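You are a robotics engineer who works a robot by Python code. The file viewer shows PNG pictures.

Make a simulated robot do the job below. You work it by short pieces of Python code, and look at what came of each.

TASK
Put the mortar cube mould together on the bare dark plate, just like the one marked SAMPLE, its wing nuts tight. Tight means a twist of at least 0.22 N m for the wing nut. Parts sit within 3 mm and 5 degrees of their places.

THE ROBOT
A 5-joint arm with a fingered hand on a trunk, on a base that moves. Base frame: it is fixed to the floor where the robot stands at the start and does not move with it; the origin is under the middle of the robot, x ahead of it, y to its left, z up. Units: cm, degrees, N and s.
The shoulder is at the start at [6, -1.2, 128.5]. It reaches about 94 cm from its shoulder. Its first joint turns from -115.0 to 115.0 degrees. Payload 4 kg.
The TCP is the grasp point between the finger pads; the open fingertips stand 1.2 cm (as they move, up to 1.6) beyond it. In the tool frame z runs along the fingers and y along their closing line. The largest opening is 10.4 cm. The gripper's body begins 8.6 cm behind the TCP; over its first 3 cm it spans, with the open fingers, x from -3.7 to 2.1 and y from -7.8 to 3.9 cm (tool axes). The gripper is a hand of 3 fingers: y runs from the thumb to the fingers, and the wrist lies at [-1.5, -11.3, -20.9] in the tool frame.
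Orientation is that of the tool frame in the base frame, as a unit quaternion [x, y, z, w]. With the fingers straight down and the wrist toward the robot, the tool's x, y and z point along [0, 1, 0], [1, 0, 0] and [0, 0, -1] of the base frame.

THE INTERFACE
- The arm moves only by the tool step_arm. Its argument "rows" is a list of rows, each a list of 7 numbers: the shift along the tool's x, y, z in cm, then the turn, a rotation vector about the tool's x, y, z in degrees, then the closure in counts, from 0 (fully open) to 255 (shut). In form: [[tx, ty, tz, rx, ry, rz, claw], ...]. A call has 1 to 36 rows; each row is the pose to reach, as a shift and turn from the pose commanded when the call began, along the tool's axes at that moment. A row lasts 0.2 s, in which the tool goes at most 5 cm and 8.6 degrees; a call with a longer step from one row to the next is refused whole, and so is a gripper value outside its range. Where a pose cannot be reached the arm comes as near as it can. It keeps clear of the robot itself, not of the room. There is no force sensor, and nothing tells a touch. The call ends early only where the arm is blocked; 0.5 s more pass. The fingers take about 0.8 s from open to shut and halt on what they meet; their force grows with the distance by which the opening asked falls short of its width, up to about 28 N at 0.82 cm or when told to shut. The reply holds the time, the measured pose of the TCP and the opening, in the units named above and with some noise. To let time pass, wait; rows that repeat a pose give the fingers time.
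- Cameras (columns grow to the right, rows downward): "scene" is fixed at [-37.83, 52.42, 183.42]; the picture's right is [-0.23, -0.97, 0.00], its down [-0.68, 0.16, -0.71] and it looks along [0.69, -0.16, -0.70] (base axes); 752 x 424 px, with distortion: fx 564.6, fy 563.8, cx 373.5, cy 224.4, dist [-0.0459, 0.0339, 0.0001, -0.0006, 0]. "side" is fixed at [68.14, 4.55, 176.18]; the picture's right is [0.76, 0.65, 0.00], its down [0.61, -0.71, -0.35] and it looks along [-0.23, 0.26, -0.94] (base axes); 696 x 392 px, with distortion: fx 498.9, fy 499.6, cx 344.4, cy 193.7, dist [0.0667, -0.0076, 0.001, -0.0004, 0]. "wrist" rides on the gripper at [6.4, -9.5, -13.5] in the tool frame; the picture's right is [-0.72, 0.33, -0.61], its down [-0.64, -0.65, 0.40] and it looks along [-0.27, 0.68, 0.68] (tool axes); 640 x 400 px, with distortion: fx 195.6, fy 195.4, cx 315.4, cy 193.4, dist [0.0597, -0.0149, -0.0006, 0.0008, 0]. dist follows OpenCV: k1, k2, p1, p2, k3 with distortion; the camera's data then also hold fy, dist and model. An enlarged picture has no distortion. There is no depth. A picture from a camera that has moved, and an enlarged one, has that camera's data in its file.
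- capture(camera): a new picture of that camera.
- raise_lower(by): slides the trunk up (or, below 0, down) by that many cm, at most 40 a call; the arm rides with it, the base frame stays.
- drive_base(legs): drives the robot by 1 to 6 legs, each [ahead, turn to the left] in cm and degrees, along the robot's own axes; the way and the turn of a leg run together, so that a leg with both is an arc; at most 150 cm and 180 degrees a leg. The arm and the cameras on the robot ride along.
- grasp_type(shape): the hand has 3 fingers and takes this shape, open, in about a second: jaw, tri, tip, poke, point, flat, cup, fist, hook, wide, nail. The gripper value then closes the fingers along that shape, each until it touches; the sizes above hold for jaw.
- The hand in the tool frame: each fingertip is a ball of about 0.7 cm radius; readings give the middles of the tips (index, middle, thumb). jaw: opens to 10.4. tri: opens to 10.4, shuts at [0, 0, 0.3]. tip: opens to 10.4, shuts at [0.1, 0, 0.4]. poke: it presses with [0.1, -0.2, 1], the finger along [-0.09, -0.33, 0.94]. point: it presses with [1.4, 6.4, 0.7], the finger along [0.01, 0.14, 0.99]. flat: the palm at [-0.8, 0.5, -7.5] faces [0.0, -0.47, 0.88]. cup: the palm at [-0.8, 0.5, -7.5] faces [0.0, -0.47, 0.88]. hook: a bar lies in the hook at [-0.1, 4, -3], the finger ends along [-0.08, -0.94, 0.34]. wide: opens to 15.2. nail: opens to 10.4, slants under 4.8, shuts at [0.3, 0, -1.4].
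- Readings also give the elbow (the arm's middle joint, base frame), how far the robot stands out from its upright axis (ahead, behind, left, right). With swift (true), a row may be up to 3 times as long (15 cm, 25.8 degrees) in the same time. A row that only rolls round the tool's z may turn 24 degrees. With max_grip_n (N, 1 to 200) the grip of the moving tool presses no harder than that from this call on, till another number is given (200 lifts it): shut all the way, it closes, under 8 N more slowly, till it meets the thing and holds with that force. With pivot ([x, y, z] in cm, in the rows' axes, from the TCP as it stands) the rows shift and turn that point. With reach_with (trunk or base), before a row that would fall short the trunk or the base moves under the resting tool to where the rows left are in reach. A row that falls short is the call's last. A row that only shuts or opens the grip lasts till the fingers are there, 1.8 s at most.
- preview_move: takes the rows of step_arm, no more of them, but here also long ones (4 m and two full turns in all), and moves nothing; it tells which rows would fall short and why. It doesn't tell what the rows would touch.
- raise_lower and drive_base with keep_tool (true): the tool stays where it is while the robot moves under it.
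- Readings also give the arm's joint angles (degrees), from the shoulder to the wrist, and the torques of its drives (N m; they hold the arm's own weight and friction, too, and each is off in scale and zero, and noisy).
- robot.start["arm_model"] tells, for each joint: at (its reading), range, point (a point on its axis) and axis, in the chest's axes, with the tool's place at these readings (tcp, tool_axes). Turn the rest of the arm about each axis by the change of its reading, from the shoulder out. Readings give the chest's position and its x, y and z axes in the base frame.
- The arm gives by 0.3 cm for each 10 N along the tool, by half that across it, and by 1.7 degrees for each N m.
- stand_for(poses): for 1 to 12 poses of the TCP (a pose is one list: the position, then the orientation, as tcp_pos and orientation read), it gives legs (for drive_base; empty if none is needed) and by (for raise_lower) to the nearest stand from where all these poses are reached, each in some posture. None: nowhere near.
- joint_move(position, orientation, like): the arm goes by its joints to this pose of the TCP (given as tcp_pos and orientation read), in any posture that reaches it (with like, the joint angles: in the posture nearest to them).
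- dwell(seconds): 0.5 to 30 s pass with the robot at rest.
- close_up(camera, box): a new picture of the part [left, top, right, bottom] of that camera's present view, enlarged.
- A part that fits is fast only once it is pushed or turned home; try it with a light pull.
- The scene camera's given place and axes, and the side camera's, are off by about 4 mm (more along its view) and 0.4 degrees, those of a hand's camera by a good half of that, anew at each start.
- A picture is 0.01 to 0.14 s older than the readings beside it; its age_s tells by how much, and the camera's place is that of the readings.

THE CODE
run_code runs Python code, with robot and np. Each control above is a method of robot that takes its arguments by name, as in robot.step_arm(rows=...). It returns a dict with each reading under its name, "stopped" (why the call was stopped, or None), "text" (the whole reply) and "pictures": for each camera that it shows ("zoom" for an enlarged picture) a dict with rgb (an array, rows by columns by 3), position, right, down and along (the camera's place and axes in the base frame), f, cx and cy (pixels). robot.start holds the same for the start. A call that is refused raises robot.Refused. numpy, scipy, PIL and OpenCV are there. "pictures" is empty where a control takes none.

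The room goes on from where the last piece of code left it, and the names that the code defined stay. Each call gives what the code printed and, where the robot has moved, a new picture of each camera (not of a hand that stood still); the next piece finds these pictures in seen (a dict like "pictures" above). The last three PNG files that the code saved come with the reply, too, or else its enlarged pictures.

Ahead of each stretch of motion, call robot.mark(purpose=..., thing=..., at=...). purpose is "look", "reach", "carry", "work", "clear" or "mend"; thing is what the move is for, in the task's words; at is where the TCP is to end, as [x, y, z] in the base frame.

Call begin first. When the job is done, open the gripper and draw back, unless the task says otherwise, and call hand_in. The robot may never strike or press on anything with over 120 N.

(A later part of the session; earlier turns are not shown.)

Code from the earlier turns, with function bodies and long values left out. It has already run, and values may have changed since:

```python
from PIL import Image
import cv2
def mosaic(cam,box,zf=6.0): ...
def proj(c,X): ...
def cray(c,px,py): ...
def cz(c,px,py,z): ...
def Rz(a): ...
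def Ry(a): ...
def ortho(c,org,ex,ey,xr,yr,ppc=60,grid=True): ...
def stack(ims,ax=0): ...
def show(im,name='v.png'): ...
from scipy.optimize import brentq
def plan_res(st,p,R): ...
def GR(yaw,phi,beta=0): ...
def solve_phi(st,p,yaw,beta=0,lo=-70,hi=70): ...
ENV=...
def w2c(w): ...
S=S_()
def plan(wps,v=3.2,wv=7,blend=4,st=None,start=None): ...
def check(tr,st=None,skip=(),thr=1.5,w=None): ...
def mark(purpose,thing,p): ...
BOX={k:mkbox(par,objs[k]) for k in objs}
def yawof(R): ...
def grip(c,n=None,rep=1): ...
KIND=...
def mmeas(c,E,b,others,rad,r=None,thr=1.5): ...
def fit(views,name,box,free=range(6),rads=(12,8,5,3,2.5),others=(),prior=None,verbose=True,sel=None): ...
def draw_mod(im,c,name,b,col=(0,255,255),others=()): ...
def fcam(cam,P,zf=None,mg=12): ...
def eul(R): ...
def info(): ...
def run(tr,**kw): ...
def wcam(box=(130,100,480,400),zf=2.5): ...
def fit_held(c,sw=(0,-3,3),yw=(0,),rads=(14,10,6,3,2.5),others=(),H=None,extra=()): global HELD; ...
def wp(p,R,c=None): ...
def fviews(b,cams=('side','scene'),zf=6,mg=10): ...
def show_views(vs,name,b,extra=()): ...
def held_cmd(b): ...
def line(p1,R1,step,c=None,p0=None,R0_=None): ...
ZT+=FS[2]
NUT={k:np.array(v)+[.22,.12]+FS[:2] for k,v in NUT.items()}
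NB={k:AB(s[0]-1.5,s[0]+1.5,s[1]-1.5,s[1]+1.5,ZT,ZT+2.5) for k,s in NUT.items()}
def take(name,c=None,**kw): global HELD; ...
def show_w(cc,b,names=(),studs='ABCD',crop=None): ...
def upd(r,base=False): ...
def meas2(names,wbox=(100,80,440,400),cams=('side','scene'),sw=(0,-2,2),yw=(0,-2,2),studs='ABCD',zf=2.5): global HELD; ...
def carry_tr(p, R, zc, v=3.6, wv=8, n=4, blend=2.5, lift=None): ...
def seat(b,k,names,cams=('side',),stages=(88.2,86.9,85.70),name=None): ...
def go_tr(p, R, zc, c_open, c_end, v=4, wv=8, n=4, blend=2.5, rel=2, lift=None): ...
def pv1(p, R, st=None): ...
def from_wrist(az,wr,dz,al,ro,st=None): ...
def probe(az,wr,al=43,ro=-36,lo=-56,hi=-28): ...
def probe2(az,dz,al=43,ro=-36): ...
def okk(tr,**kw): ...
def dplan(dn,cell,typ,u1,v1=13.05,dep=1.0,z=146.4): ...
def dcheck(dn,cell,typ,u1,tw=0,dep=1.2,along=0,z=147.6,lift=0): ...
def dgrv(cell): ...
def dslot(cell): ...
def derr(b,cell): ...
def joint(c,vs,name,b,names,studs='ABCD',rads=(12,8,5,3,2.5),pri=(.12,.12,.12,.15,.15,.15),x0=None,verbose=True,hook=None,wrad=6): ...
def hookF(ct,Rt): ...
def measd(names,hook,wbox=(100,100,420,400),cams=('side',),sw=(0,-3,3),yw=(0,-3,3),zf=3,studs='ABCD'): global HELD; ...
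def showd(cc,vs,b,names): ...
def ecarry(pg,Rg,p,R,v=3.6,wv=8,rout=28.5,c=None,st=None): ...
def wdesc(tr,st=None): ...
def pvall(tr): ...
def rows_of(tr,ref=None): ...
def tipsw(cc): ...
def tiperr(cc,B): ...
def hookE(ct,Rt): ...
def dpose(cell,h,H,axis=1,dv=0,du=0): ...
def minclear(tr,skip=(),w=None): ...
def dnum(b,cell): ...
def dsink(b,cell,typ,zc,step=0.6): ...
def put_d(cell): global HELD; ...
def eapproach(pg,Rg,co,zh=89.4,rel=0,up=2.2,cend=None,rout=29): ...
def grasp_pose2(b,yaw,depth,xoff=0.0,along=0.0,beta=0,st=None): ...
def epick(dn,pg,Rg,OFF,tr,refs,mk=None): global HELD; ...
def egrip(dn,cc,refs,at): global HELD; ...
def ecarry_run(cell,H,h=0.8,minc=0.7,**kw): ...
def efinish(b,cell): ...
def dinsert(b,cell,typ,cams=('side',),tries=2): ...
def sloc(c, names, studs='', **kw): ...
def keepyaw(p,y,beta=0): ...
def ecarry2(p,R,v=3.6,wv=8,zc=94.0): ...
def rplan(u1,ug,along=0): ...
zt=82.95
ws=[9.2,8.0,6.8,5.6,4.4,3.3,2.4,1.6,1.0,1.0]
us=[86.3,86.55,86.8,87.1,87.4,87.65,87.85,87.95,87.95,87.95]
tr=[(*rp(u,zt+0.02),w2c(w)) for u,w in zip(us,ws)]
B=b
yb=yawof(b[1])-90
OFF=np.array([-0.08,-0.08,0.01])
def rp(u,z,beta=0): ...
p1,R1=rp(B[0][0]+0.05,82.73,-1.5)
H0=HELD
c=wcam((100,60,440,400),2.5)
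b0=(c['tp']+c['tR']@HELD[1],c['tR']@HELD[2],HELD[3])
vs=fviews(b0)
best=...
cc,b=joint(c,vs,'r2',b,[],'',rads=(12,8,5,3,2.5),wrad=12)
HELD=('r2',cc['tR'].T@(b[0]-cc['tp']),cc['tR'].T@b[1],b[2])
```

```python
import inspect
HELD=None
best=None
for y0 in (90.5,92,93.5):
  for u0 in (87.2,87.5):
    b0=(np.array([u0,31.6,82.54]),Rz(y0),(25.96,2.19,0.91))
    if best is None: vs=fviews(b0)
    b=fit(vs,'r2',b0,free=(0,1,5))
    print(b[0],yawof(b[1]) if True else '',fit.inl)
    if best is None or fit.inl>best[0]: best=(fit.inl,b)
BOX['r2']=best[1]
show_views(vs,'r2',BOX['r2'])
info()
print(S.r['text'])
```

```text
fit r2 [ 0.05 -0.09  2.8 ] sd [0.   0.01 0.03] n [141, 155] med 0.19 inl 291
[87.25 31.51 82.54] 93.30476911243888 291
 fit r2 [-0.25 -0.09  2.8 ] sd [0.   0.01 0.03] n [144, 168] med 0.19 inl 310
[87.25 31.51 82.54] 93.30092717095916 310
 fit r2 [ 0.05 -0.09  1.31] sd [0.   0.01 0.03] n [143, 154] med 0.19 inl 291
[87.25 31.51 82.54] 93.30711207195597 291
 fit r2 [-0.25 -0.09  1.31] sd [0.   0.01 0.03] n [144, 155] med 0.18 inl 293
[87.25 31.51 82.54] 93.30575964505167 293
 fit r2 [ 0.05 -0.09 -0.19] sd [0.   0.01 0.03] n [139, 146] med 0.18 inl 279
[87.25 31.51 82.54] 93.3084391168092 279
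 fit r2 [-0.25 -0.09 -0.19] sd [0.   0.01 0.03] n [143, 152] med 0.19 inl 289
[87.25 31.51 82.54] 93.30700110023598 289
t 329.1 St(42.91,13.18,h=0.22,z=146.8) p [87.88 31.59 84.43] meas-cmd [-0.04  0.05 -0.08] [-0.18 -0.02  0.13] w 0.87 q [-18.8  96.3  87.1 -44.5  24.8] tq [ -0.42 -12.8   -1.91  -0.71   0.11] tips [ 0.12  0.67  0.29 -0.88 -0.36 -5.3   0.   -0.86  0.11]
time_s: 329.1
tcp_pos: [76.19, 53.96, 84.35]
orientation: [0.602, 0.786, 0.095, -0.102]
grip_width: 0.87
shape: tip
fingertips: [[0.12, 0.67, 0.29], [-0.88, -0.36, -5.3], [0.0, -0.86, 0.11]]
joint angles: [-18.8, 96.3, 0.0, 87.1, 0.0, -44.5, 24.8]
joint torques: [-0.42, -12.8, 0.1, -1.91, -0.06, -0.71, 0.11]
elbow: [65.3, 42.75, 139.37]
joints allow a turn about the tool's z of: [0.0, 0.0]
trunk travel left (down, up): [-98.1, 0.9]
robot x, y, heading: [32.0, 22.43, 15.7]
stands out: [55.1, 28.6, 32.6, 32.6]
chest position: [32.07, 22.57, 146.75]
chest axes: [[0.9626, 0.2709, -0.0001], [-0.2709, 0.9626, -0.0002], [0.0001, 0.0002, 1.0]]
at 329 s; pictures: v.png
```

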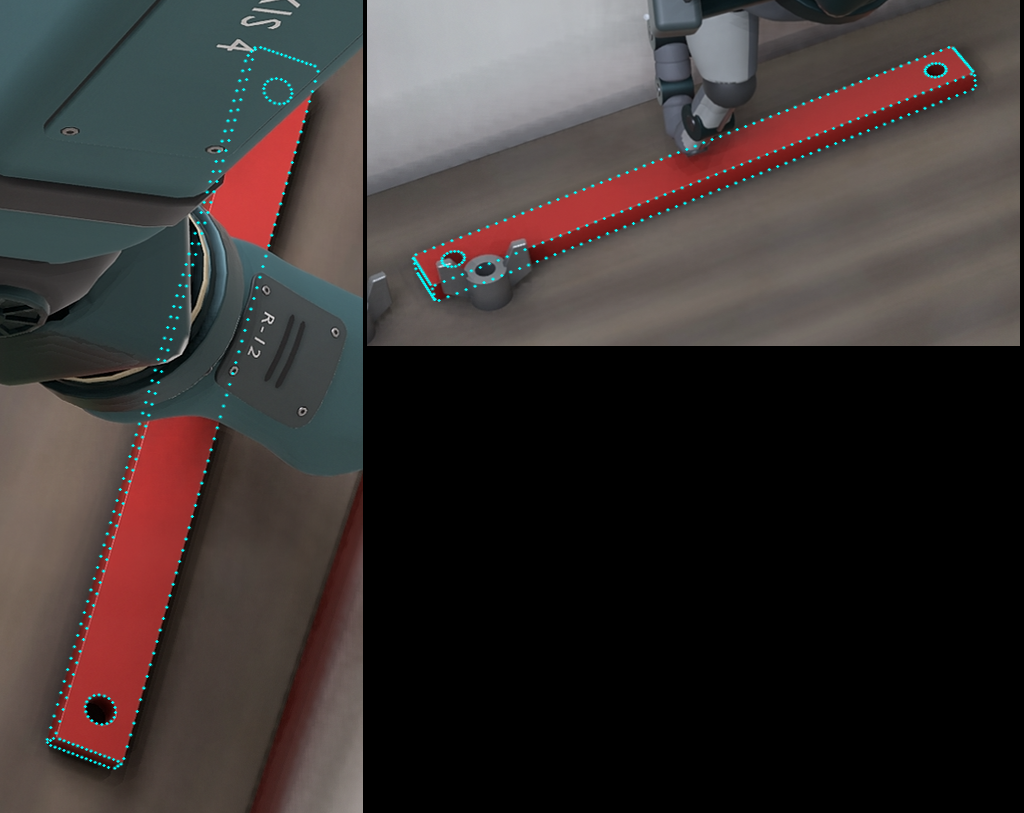

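```python
print(NUT,NB); print(KIND); print(ENV.keys() if hasattr(ENV,'keys') else ENV)
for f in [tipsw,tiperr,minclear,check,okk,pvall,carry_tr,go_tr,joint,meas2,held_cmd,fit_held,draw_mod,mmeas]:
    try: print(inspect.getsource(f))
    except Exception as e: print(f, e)
c=fcam('scene',[[83,39,82],[88,51,85],[83,51,82],[88,39,85]],6,10)
im=ortho(c,[0,0,83.68],[0,-1,0],[1,0,0],(-52,-38),(81,90),70)
w=mosaic('wrist',[200,160,440,340],4.0)
show(stack([im,w['rgb']],0))
```

```text
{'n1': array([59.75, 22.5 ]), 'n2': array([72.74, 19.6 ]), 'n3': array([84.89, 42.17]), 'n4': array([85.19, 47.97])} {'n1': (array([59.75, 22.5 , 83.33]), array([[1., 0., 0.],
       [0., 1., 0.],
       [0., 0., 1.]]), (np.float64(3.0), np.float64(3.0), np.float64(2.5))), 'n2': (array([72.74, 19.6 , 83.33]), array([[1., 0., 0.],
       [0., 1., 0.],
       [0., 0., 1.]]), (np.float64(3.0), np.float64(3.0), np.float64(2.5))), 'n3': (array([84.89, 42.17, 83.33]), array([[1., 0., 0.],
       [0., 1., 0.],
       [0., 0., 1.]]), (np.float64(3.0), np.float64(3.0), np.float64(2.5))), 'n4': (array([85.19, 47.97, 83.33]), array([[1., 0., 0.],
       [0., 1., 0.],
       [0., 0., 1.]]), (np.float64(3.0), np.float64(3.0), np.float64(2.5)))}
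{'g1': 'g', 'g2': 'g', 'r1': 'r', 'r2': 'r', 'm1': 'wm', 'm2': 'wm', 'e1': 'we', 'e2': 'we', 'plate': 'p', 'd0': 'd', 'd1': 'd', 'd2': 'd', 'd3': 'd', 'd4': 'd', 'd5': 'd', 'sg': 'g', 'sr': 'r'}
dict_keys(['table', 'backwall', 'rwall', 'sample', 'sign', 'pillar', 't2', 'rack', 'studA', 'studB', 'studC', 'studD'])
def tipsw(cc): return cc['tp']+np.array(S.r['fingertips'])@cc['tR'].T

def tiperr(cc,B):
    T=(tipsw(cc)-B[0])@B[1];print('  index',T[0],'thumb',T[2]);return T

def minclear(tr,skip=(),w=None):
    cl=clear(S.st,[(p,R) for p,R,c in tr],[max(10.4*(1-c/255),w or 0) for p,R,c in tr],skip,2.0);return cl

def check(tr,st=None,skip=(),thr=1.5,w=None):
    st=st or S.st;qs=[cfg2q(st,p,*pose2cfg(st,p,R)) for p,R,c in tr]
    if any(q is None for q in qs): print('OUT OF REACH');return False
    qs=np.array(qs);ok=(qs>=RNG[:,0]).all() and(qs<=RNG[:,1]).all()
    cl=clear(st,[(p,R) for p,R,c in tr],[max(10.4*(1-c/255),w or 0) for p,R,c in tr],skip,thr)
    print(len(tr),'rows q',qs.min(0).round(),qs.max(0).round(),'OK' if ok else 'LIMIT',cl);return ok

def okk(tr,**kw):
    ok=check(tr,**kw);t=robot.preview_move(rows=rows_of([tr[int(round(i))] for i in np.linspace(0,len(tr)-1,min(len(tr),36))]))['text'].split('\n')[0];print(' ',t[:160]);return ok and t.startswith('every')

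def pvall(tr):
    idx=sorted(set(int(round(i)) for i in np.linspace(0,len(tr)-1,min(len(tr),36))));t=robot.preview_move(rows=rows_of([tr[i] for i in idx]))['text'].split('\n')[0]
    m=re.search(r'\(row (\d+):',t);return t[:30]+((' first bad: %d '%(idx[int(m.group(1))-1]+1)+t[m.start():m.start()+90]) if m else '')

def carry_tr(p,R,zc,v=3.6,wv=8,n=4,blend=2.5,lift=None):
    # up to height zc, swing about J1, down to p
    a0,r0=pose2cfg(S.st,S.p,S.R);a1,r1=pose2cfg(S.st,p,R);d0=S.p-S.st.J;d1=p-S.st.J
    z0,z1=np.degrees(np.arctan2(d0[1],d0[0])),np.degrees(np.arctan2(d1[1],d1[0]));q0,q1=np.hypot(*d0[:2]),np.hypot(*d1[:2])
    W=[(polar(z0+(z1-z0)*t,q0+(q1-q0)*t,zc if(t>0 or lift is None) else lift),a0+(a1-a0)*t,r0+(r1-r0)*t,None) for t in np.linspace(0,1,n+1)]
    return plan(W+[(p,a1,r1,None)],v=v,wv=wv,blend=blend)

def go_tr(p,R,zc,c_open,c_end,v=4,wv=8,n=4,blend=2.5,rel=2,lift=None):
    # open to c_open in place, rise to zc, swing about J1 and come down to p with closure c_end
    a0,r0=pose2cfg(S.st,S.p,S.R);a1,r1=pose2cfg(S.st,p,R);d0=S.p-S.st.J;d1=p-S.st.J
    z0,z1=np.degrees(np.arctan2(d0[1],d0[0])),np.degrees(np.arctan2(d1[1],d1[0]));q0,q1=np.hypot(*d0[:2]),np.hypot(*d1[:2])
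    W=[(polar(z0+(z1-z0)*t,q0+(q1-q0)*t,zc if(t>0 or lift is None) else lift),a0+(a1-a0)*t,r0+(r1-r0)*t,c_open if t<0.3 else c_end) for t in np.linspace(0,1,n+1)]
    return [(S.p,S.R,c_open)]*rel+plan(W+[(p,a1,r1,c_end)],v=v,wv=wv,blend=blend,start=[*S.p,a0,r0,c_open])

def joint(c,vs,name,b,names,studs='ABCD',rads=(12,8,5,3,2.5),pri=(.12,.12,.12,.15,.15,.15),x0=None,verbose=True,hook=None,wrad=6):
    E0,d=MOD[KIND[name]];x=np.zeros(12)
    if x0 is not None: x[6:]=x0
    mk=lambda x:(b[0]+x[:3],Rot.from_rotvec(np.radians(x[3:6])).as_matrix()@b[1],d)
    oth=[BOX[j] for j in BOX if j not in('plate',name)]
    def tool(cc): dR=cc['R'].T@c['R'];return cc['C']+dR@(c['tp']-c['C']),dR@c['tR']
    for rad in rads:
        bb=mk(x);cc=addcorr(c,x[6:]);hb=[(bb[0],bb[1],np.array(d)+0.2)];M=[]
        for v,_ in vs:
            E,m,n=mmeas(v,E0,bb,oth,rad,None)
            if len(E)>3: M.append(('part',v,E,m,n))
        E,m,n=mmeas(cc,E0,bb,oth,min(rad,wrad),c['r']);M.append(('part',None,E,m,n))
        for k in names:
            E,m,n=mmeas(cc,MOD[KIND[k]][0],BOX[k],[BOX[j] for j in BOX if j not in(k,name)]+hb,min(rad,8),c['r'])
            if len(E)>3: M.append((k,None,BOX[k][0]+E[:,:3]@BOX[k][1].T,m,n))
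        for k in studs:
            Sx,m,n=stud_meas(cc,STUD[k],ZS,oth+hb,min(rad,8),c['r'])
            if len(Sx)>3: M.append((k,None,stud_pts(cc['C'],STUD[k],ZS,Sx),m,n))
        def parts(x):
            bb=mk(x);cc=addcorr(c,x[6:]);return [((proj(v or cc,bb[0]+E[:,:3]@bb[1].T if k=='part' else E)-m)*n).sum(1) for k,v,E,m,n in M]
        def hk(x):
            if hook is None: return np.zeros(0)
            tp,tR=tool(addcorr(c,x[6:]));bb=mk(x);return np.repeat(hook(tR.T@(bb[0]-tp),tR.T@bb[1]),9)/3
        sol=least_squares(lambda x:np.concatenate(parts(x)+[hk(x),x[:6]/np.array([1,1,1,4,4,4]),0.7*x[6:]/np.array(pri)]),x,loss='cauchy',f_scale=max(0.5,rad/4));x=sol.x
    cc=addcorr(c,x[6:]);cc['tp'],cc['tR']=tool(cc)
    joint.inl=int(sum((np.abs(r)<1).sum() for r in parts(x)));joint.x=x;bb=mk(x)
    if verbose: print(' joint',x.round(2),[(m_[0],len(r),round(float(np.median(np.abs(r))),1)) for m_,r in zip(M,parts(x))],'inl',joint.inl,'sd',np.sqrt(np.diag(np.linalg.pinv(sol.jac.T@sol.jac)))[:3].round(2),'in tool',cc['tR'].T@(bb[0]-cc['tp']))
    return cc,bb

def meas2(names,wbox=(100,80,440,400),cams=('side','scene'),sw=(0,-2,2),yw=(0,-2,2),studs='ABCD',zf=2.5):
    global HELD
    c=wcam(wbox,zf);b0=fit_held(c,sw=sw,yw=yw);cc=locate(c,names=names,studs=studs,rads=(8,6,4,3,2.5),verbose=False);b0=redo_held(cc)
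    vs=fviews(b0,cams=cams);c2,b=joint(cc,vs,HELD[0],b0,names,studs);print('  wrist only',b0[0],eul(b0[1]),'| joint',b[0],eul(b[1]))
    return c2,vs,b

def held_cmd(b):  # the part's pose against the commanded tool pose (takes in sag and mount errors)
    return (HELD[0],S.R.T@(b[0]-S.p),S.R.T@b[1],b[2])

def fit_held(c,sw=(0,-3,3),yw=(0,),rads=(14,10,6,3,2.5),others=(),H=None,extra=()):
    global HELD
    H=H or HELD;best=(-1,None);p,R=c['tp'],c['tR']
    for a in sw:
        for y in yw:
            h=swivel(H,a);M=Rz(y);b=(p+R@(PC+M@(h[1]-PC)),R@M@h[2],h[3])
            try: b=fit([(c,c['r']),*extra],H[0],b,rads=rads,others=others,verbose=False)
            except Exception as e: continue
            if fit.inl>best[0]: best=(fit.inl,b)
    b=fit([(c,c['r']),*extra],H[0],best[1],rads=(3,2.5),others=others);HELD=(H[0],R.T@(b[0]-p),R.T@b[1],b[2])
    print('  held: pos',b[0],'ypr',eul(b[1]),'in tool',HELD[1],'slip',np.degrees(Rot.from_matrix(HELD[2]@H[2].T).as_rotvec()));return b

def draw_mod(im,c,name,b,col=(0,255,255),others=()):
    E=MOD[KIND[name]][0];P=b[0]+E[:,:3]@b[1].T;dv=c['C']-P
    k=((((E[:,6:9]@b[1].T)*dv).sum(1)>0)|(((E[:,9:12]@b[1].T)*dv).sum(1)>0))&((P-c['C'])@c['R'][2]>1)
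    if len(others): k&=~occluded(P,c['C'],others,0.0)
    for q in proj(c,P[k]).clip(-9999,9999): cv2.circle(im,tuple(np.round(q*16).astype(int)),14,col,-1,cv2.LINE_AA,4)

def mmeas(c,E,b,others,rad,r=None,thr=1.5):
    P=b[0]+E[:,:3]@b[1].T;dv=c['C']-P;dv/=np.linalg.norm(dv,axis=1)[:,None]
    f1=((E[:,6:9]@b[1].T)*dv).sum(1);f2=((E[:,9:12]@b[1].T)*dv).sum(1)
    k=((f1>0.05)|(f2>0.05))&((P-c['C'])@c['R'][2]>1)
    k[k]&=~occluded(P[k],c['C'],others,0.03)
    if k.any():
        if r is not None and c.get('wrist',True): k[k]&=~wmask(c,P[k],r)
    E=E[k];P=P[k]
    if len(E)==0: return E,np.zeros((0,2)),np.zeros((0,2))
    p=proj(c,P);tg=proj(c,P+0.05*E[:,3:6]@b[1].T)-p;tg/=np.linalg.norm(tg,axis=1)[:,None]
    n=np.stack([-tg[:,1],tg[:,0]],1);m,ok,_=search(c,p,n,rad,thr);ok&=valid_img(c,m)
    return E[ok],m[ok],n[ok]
at 329 s; pictures: v.png
```

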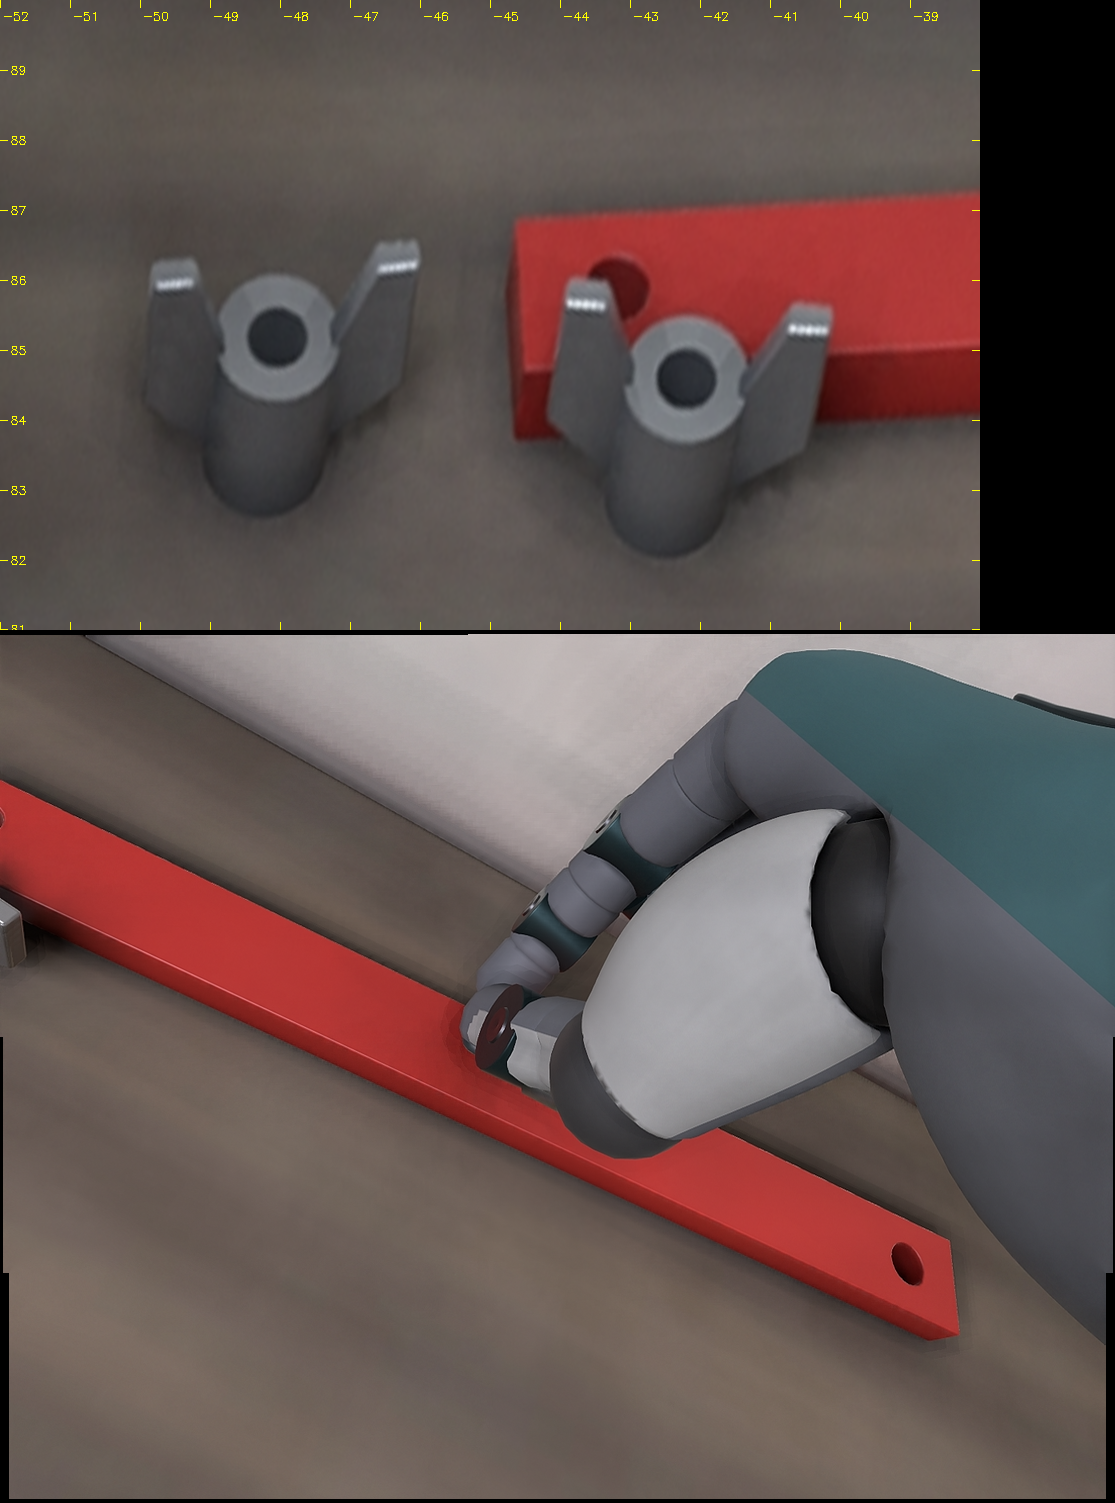

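```python
NUT['n3']=np.array([84.6,42.2]);NB['n3']=(np.array([84.6,42.2,83.33]),np.eye(3),NB['n3'][2])
b=BOX['r2'];yb=yawof(b[1])-90
p=np.array([86.2,31.45,85.6]);ph=solve_phi(S.st,p,yb);R=GR(yb,ph);print(ph)
mark('mend','red bar',[87.25,31.5,82.6])
tr=line(p,R,1.0,c=w2c(4.0))
if okk(tr,skip=('r2',)):
    run(tr)
    r=robot.grasp_type(shape='nail');upd(r);S.c=0;print(r['fingertips'],r['grip_width'])
    grip(w2c(3.4),5);info()
    w=mosaic('wrist',[220,150,420,310],4.0)
    c=fcam('scene',[S.p+[-6,-5,-4],S.p+[6,5,8],S.p+[-6,5,-4],S.p+[6,-5,8]],6,10)
    show(stack([c['rgb'],w['rgb']],1))
```

```text
-12.766164639723879
3 rows q [-19.  93.  89. -45.  21.] [-19.  95.  92. -44.  23.] OK {'table': (1.43, 0, 11)}
  every row is in reach
[[-0.01, 5.71, 0.21], [-0.88, -0.37, -4.68], [0.08, -5.75, 0.12]] 9.08
t 333.0 St(42.91,13.18,h=0.22,z=146.8) p [86.2  31.45 85.6 ] meas-cmd [-0.07  0.03 -0.08] [ 0.09  0.18 -0.03] w 3.42 q [-19.5  93.1  91.9 -43.7  20.8] tq [ -0.48 -12.83  -1.45  -0.72   0.1 ] tips [ 0.18  2.37 -1.38 -0.88 -0.37 -4.68  0.16 -2.52 -1.55]
at 333 s; pictures: scene, wrist, side, v.png
```

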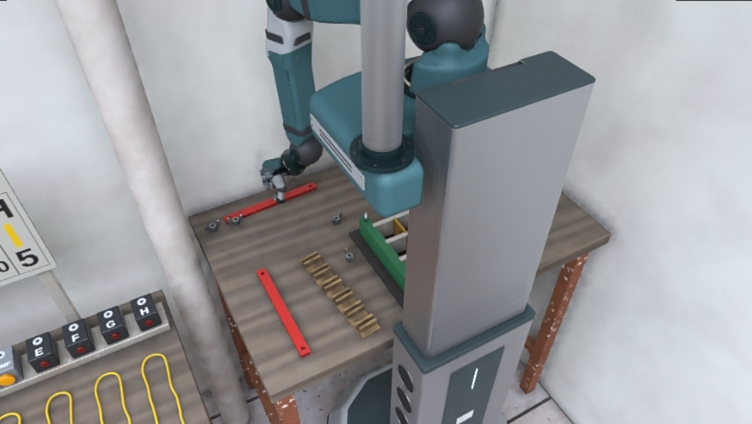

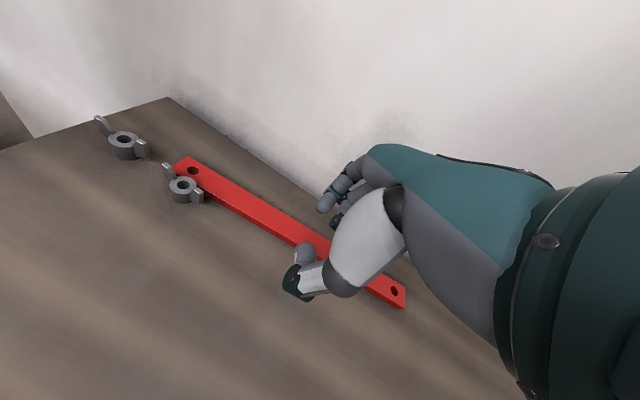

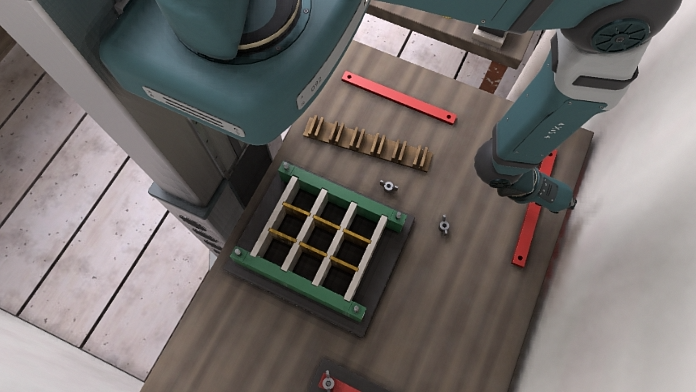

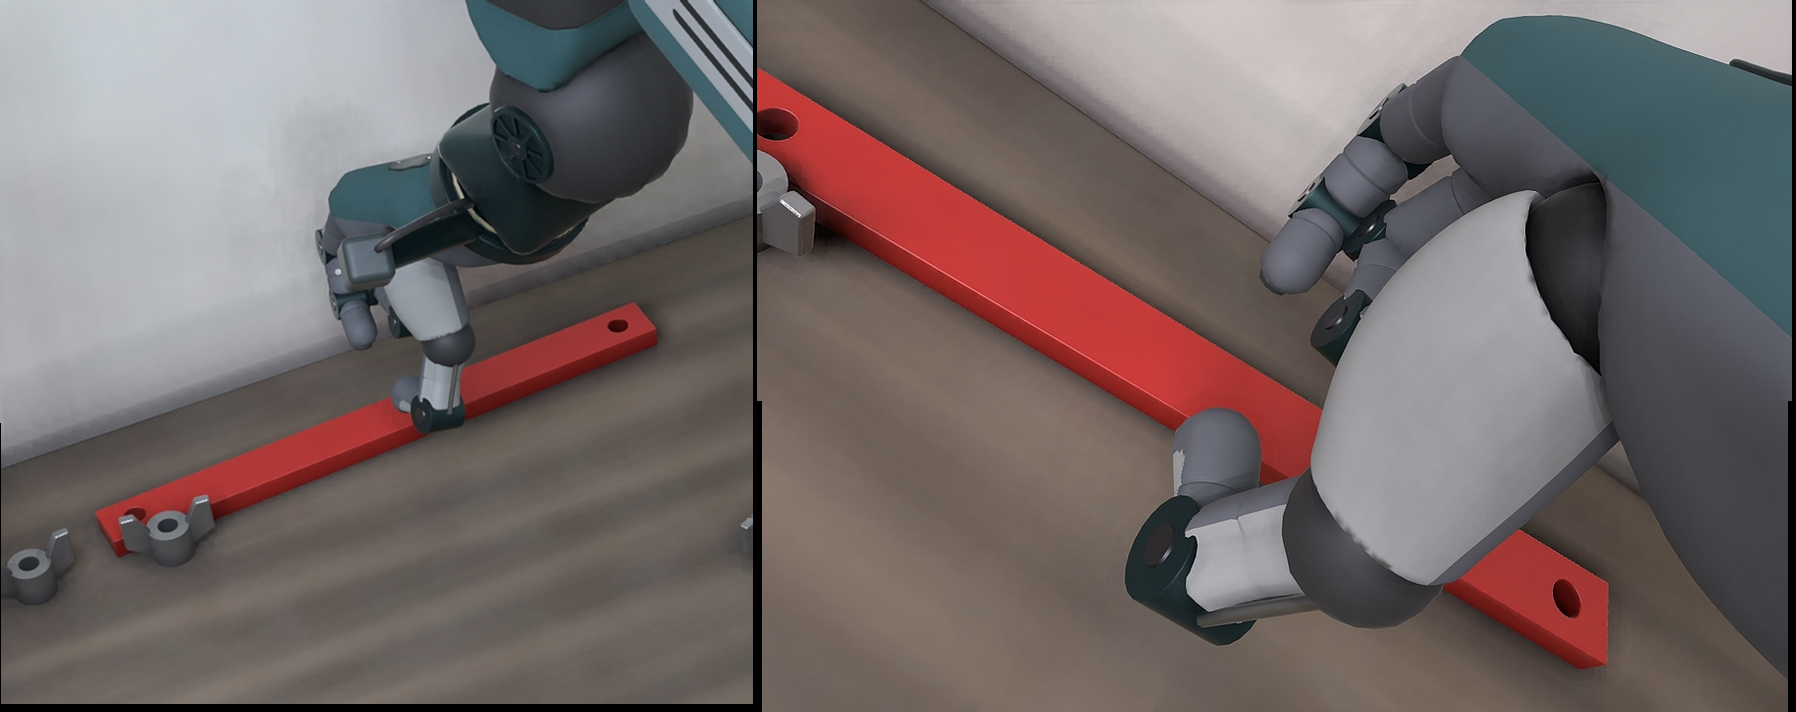

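```python
cw=wcam((220,130,420,320),5.0)
cc=sloc(cw,['r2'])
T=tiperr(cc,BOX['r2']);print(tipsw(cc))
cs=fcam('scene',[S.p+[-6,-5,-4],S.p+[8,5,10],S.p+[-6,5,-4],S.p+[8,-5,10]],6,6)
cd=fcam('side',[S.p+[-6,-5,-4],S.p+[8,5,10],S.p+[-6,5,-4],S.p+[8,-5,10]],6,6)
ims=[]
for c in (cc,cs,cd):
    im=c['rgb'].copy()
    for t in tipsw(cc)[[0,2]]:
        q=proj(c,t[None])[0];rr=0.7*np.linalg.norm(proj(c,(t+c['R'][0]*0.1)[None])[0]-q)/0.1
        cv2.circle(im,tuple(q.astype(int)),int(rr),(255,255,0),1)
    for y in (4,5,6,7):
        P=cc['tp']+np.array([[0,y,z] for z in np.arange(-9,0,0.5)])@cc['tR'].T
        for q in proj(c,P): cv2.circle(im,tuple(q.astype(int)),1,(0,255,255),-1)
    ims.append(im)
show(ims[0],'a.png');show(cv2.resize(stack(ims[1:],1),None,fx=1.5,fy=1.5),'b.png')
```

```text
  sloc inl 120 drot 0.76 dpos 0.25 tcp-cmd [ 0.02 -0.17 -0.13]
  index [-0.31 -1.32  4.33] thumb [-0.37  3.57  4.45]
[[88.58 31.28 86.87]
 [85.92 29.35 89.83]
 [83.7  30.94 86.99]]
at 333 s; pictures: a.png
```

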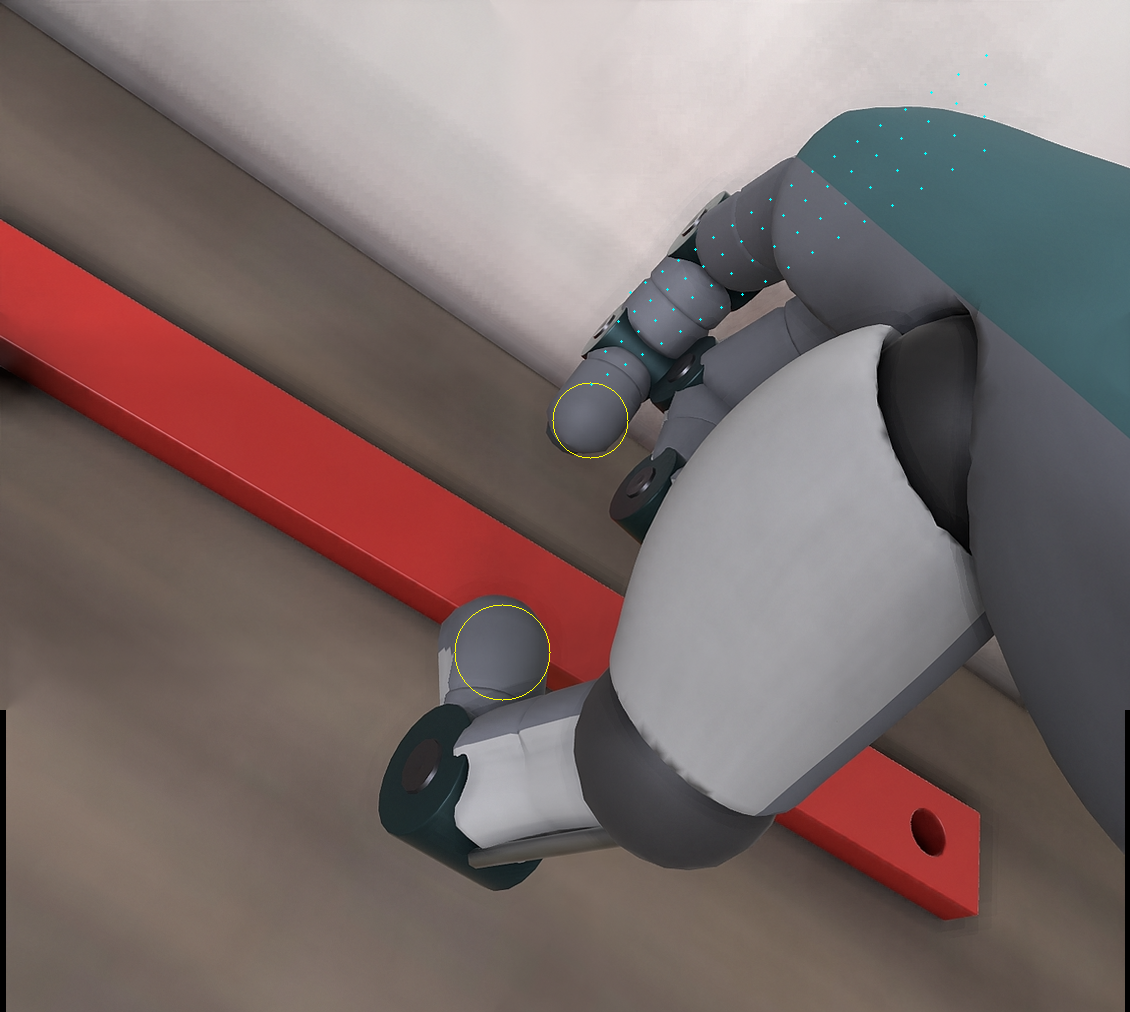

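```python
print([i.shape for i in ims])
show(cv2.resize(ims[1],None,fx=1.5,fy=1.5),'b.png');show(ims[2],'c.png')
```

```text
[(1012, 1130, 3), (709, 753, 3), (577, 1082, 3)]
at 333 s; pictures: b.png, c.png
```

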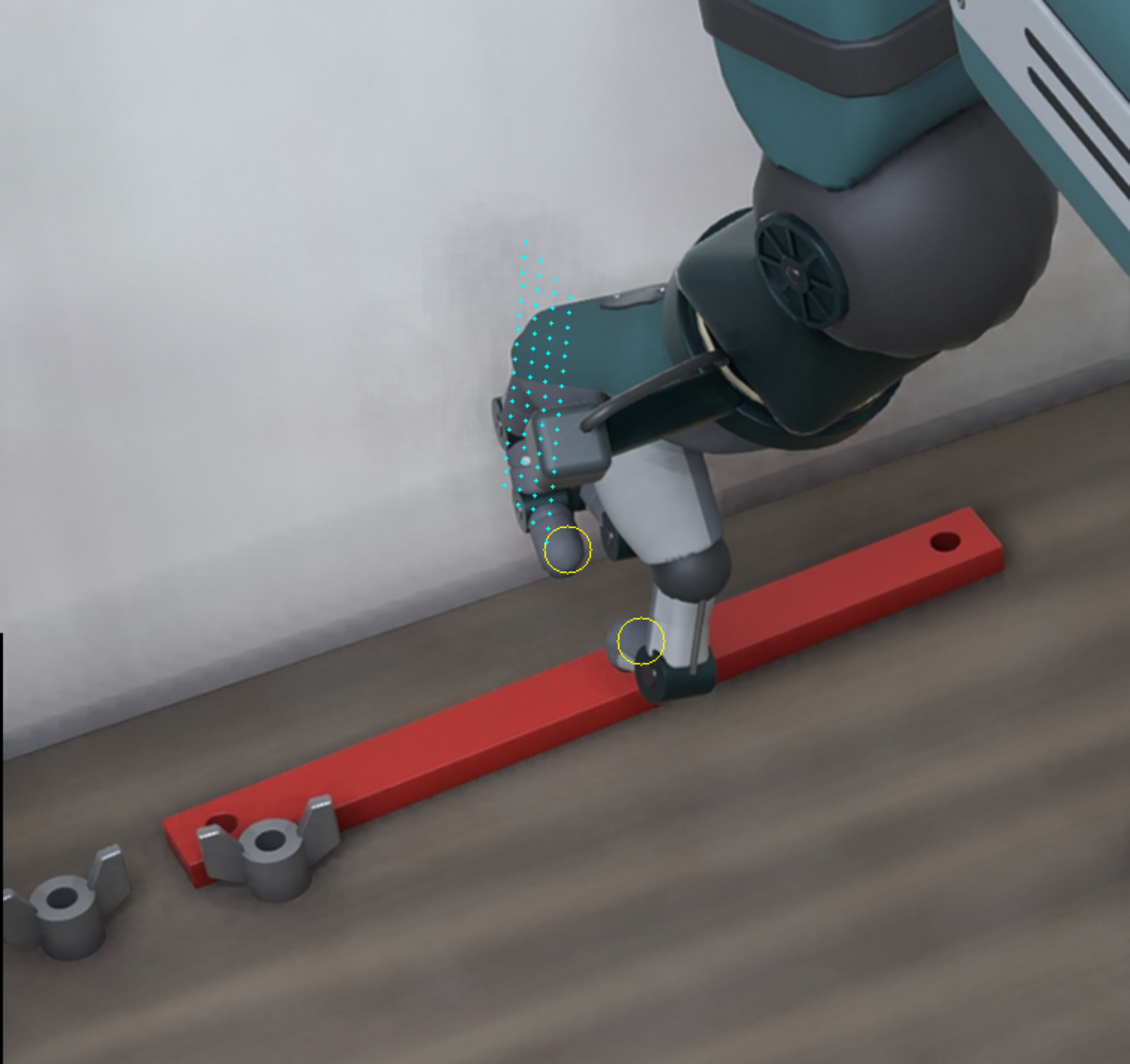

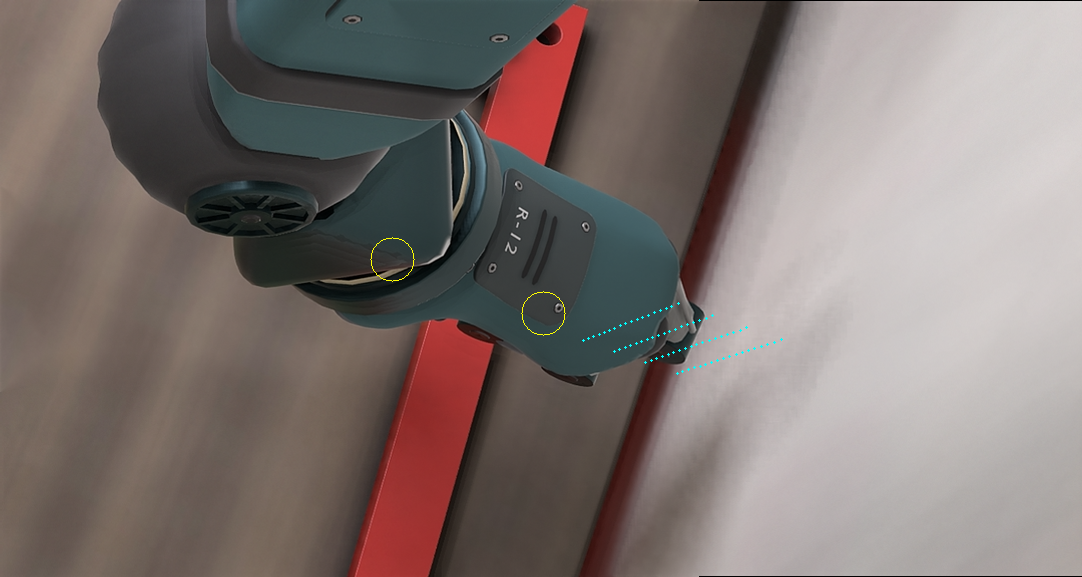

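```python
def tri(obs):
    A=np.zeros((3,3));b=np.zeros(3)
    for c,x,y in obs:
        o,d=cray(c,x,y);M=np.eye(3)-np.outer(d,d);A+=M;b+=M@o
    P=np.linalg.solve(A,b);err=[np.linalg.norm(np.cross(P-cray(c,x,y)[0],cray(c,x,y)[1])) for c,x,y in obs]
    return P,np.round(err,2)
tt=lambda P:cc['tR'].T@(P-cc['tp'])
for nm,o in dict(thumbhub=[(cc,421,765),(cs,651/1.5,676/1.5)],thumbtip=[(cc,495,652),(cs,634/1.5,644/1.5)],idxtip=[(cc,588,415),(cs,562/1.5,549/1.5)],dip=[(cc,605,325),(cs,519/1.5,515/1.5)],pip=[(cc,690,230),(cs,498/1.5,420/1.5)]).items():
    P,e=tri(o);print(nm,P,tt(P),e)
a=mosaic('wrist',[295,195,365,245],9.0);b_=mosaic('wrist',[275,235,345,305],9.0)
show(stack([a['rgb'],b_['rgb']],1),'a.png')
print(ENV['backwall'])
```

```text
thumbhub [81.42 31.44 87.72] [ 0.95 -4.76 -2.14] [0.01 0.01]
thumbtip [83.6  31.12 87.09] [ 0.36 -2.62 -1.6 ] [0.05 0.05]
idxtip [88.67 31.38 86.88] [ 0.27  2.46 -1.37] [0.02 0.02]
dip [91.56 31.75 86.23] [ 0.32  5.37 -0.66] [0.05 0.05]
pip [93.59 31.37 88.07] [ 0.24  7.38 -2.55] [0.08 0.08]
(array([101.85,  20.  , 125.  ]), array([[1., 0., 0.],
       [0., 1., 0.],
       [0., 0., 1.]]), (16.299999999999997, 160, 250))
at 333 s; pictures: a.png
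```

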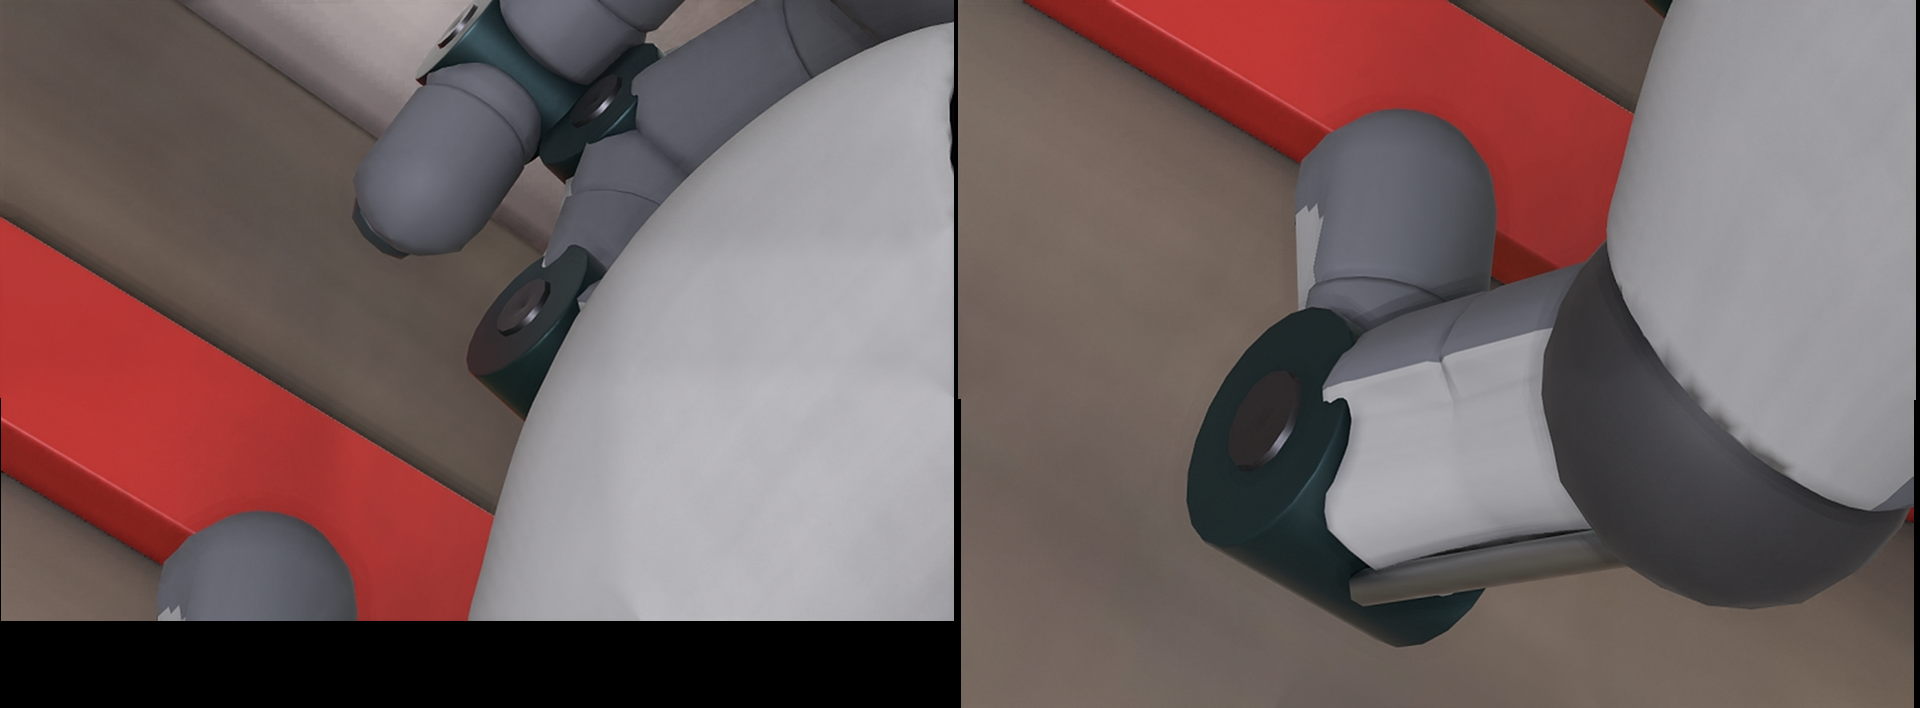

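```python
def xpl(c,px,py,x):
    o,d=cray(c,px,py);o=tt(o);d=cc['tR'].T@d;return o+d*(x-o[0])/d[0]
for x in(0.8,1.0,1.1):
    print(x,'dip',xpl(cc,605,325,x),'pip',xpl(cc,690,230,x),'th',xpl(cc,421,765,x))
for z in (88,89,90,91):
    P=cz(cd,703,318,z);Q=cz(cd,686,358,z);print(z,P,tt(P),Q,tt(Q))
# wall foot: ortho at table height
c=fcam('side',[[88,20,82],[97,44,82],[88,44,82],[97,20,82]],6,6)
im=ortho(c,[0,0,ZT],[1,0,0],[0,1,0],(88,98),(20,42),40)
c2=fcam('scene',[[88,20,82],[97,50,82],[88,50,82],[97,20,82]],6,6)
im2=ortho(c2,[0,0,ZT],[1,0,0],[0,1,0],(88,98),(30,52),40)
show(stack([im,im2],1),'a.png')
```

```text
0.8 dip [ 0.8   4.29 -1.65] pip [ 0.8   5.96 -3.41] th [ 0.8  -4.65 -1.86]
1.0 dip [ 1.    3.8  -2.06] pip [ 1.    5.41 -3.76] th [ 1.   -4.82 -2.27]
1.1 dip [ 1.1   3.56 -2.27] pip [ 1.1   5.14 -3.94] th [ 1.1  -4.9  -2.47]
88 [92.85 32.68 88.  ] [ 1.54  6.72 -2.18] [92.74 31.18 88.  ] [ 0.09  6.53 -2.52]
89 [92.56 32.16 89.  ] [ 1.27  6.41 -3.27] [92.46 30.67 89.  ] [-0.17  6.22 -3.6 ]
90 [92.27 31.63 90.  ] [ 1.    6.1  -4.36] [92.17 30.17 90.  ] [-0.42  5.91 -4.69]
91 [91.98 31.11 91.  ] [ 0.73  5.79 -5.46] [91.88 29.66 91.  ] [-0.68  5.6  -5.78]
at 333 s; pictures: a.png
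```

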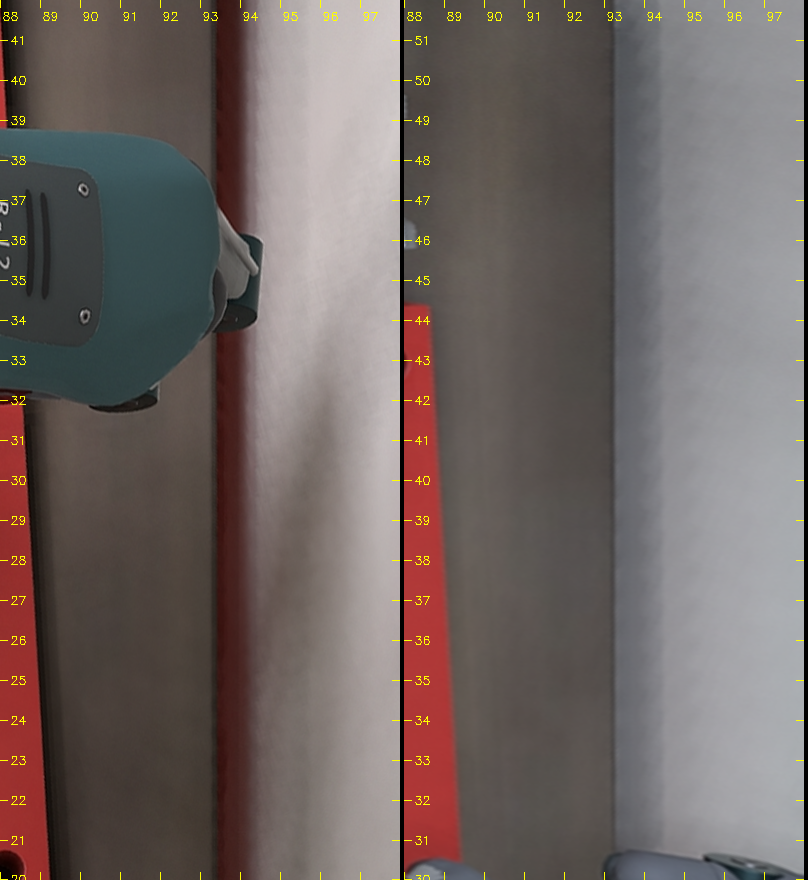

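```python
TN=np.array([0.28,-0.075,-1.46])
def np_(tip,yaw,beta=0,T=None):
    T=TN if T is None else T
    f=lambda ph:(lambda R:(np.array(tip)-R@T,R))(GR(yaw,ph,beta));ph=brentq(lambda ph:plan_res(S.st,*f(ph)),-60,60);np_.ph=ph;return f(ph)
OFF=np.array([-0.03,-0.12,-0.1])
for be in(-2,2):
    p,R=np_([87.25,31.51,83.05]-OFF,yb,be);print(be,np_.ph,p,(p+np.array(S.r['fingertips'])@R.T)[[0,2]],p+R@[0,6.3,-3.7])
```

```text
-2 -13.178198229941998 [87.4  31.7  81.67] [[89.73 31.69 83.13]
 [84.85 31.35 83.12]] [93.61 31.21 85.49]
2 -12.01986255449562 [87.3  31.66 81.66] [[89.72 31.69 82.97]
 [84.85 31.35 83.3 ]] [93.76 31.26 85.06]
at 333 s; pictures: none, as the robot has not moved
```

```python
p,R=np_(np.array([87.22,31.51,83.05])-OFF,yb,-2)
c31=w2c(3.05)
tr=plan([wp(p+[0,0,1.9],R,c31),wp(p,R,c31)],v=1.0,wv=4,blend=1.0)
print(len(tr),pvall(tr))
run(tr);info()
cw=wcam((200,130,430,330),4.0);cc=sloc(cw,['r2'],);T=tiperr(cc,BOX['r2']);print(tipsw(cc))
cd=fcam('side',[S.p+[-6,-5,0],S.p+[8,5,10],S.p+[-6,5,0],S.p+[8,-5,10]],6,6)
cs=fcam('scene',[S.p+[-6,-5,0],S.p+[8,5,10],S.p+[-6,5,0],S.p+[8,-5,10]],6,6)
show_w(cc,None,['r2'],'');show(stack([cs['rgb'],cd['rgb']],1),'b.png')
```

```text
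7 every row is in reach
t 334.9 St(42.92,13.18,h=0.22,z=146.8) p [87.37 31.7  81.67] meas-cmd [ 0.   -0.06 -0.17] [ 0.11  0.38 -0.05] w 3.09 q [-19.3 100.7  81.7 -43.   20.6] tq [ -0.69 -13.21  -1.64  -0.81   0.18] tips [ 0.2   2.3  -1.31 -0.88 -0.37 -4.68  0.18 -2.31 -1.47]
  sloc inl 142 drot 0.83 dpos 0.23 tcp-cmd [ 0.04 -0.06 -0.1 ]
  index [ 0.01 -2.42  0.44] thumb [-0.03  2.2   0.4 ]
[[89.66 31.66 82.98]
 [86.97 29.7  85.91]
 [85.06 31.35 82.94]]
at 335 s; pictures: scene, wrist, side, v.png, b.png
```

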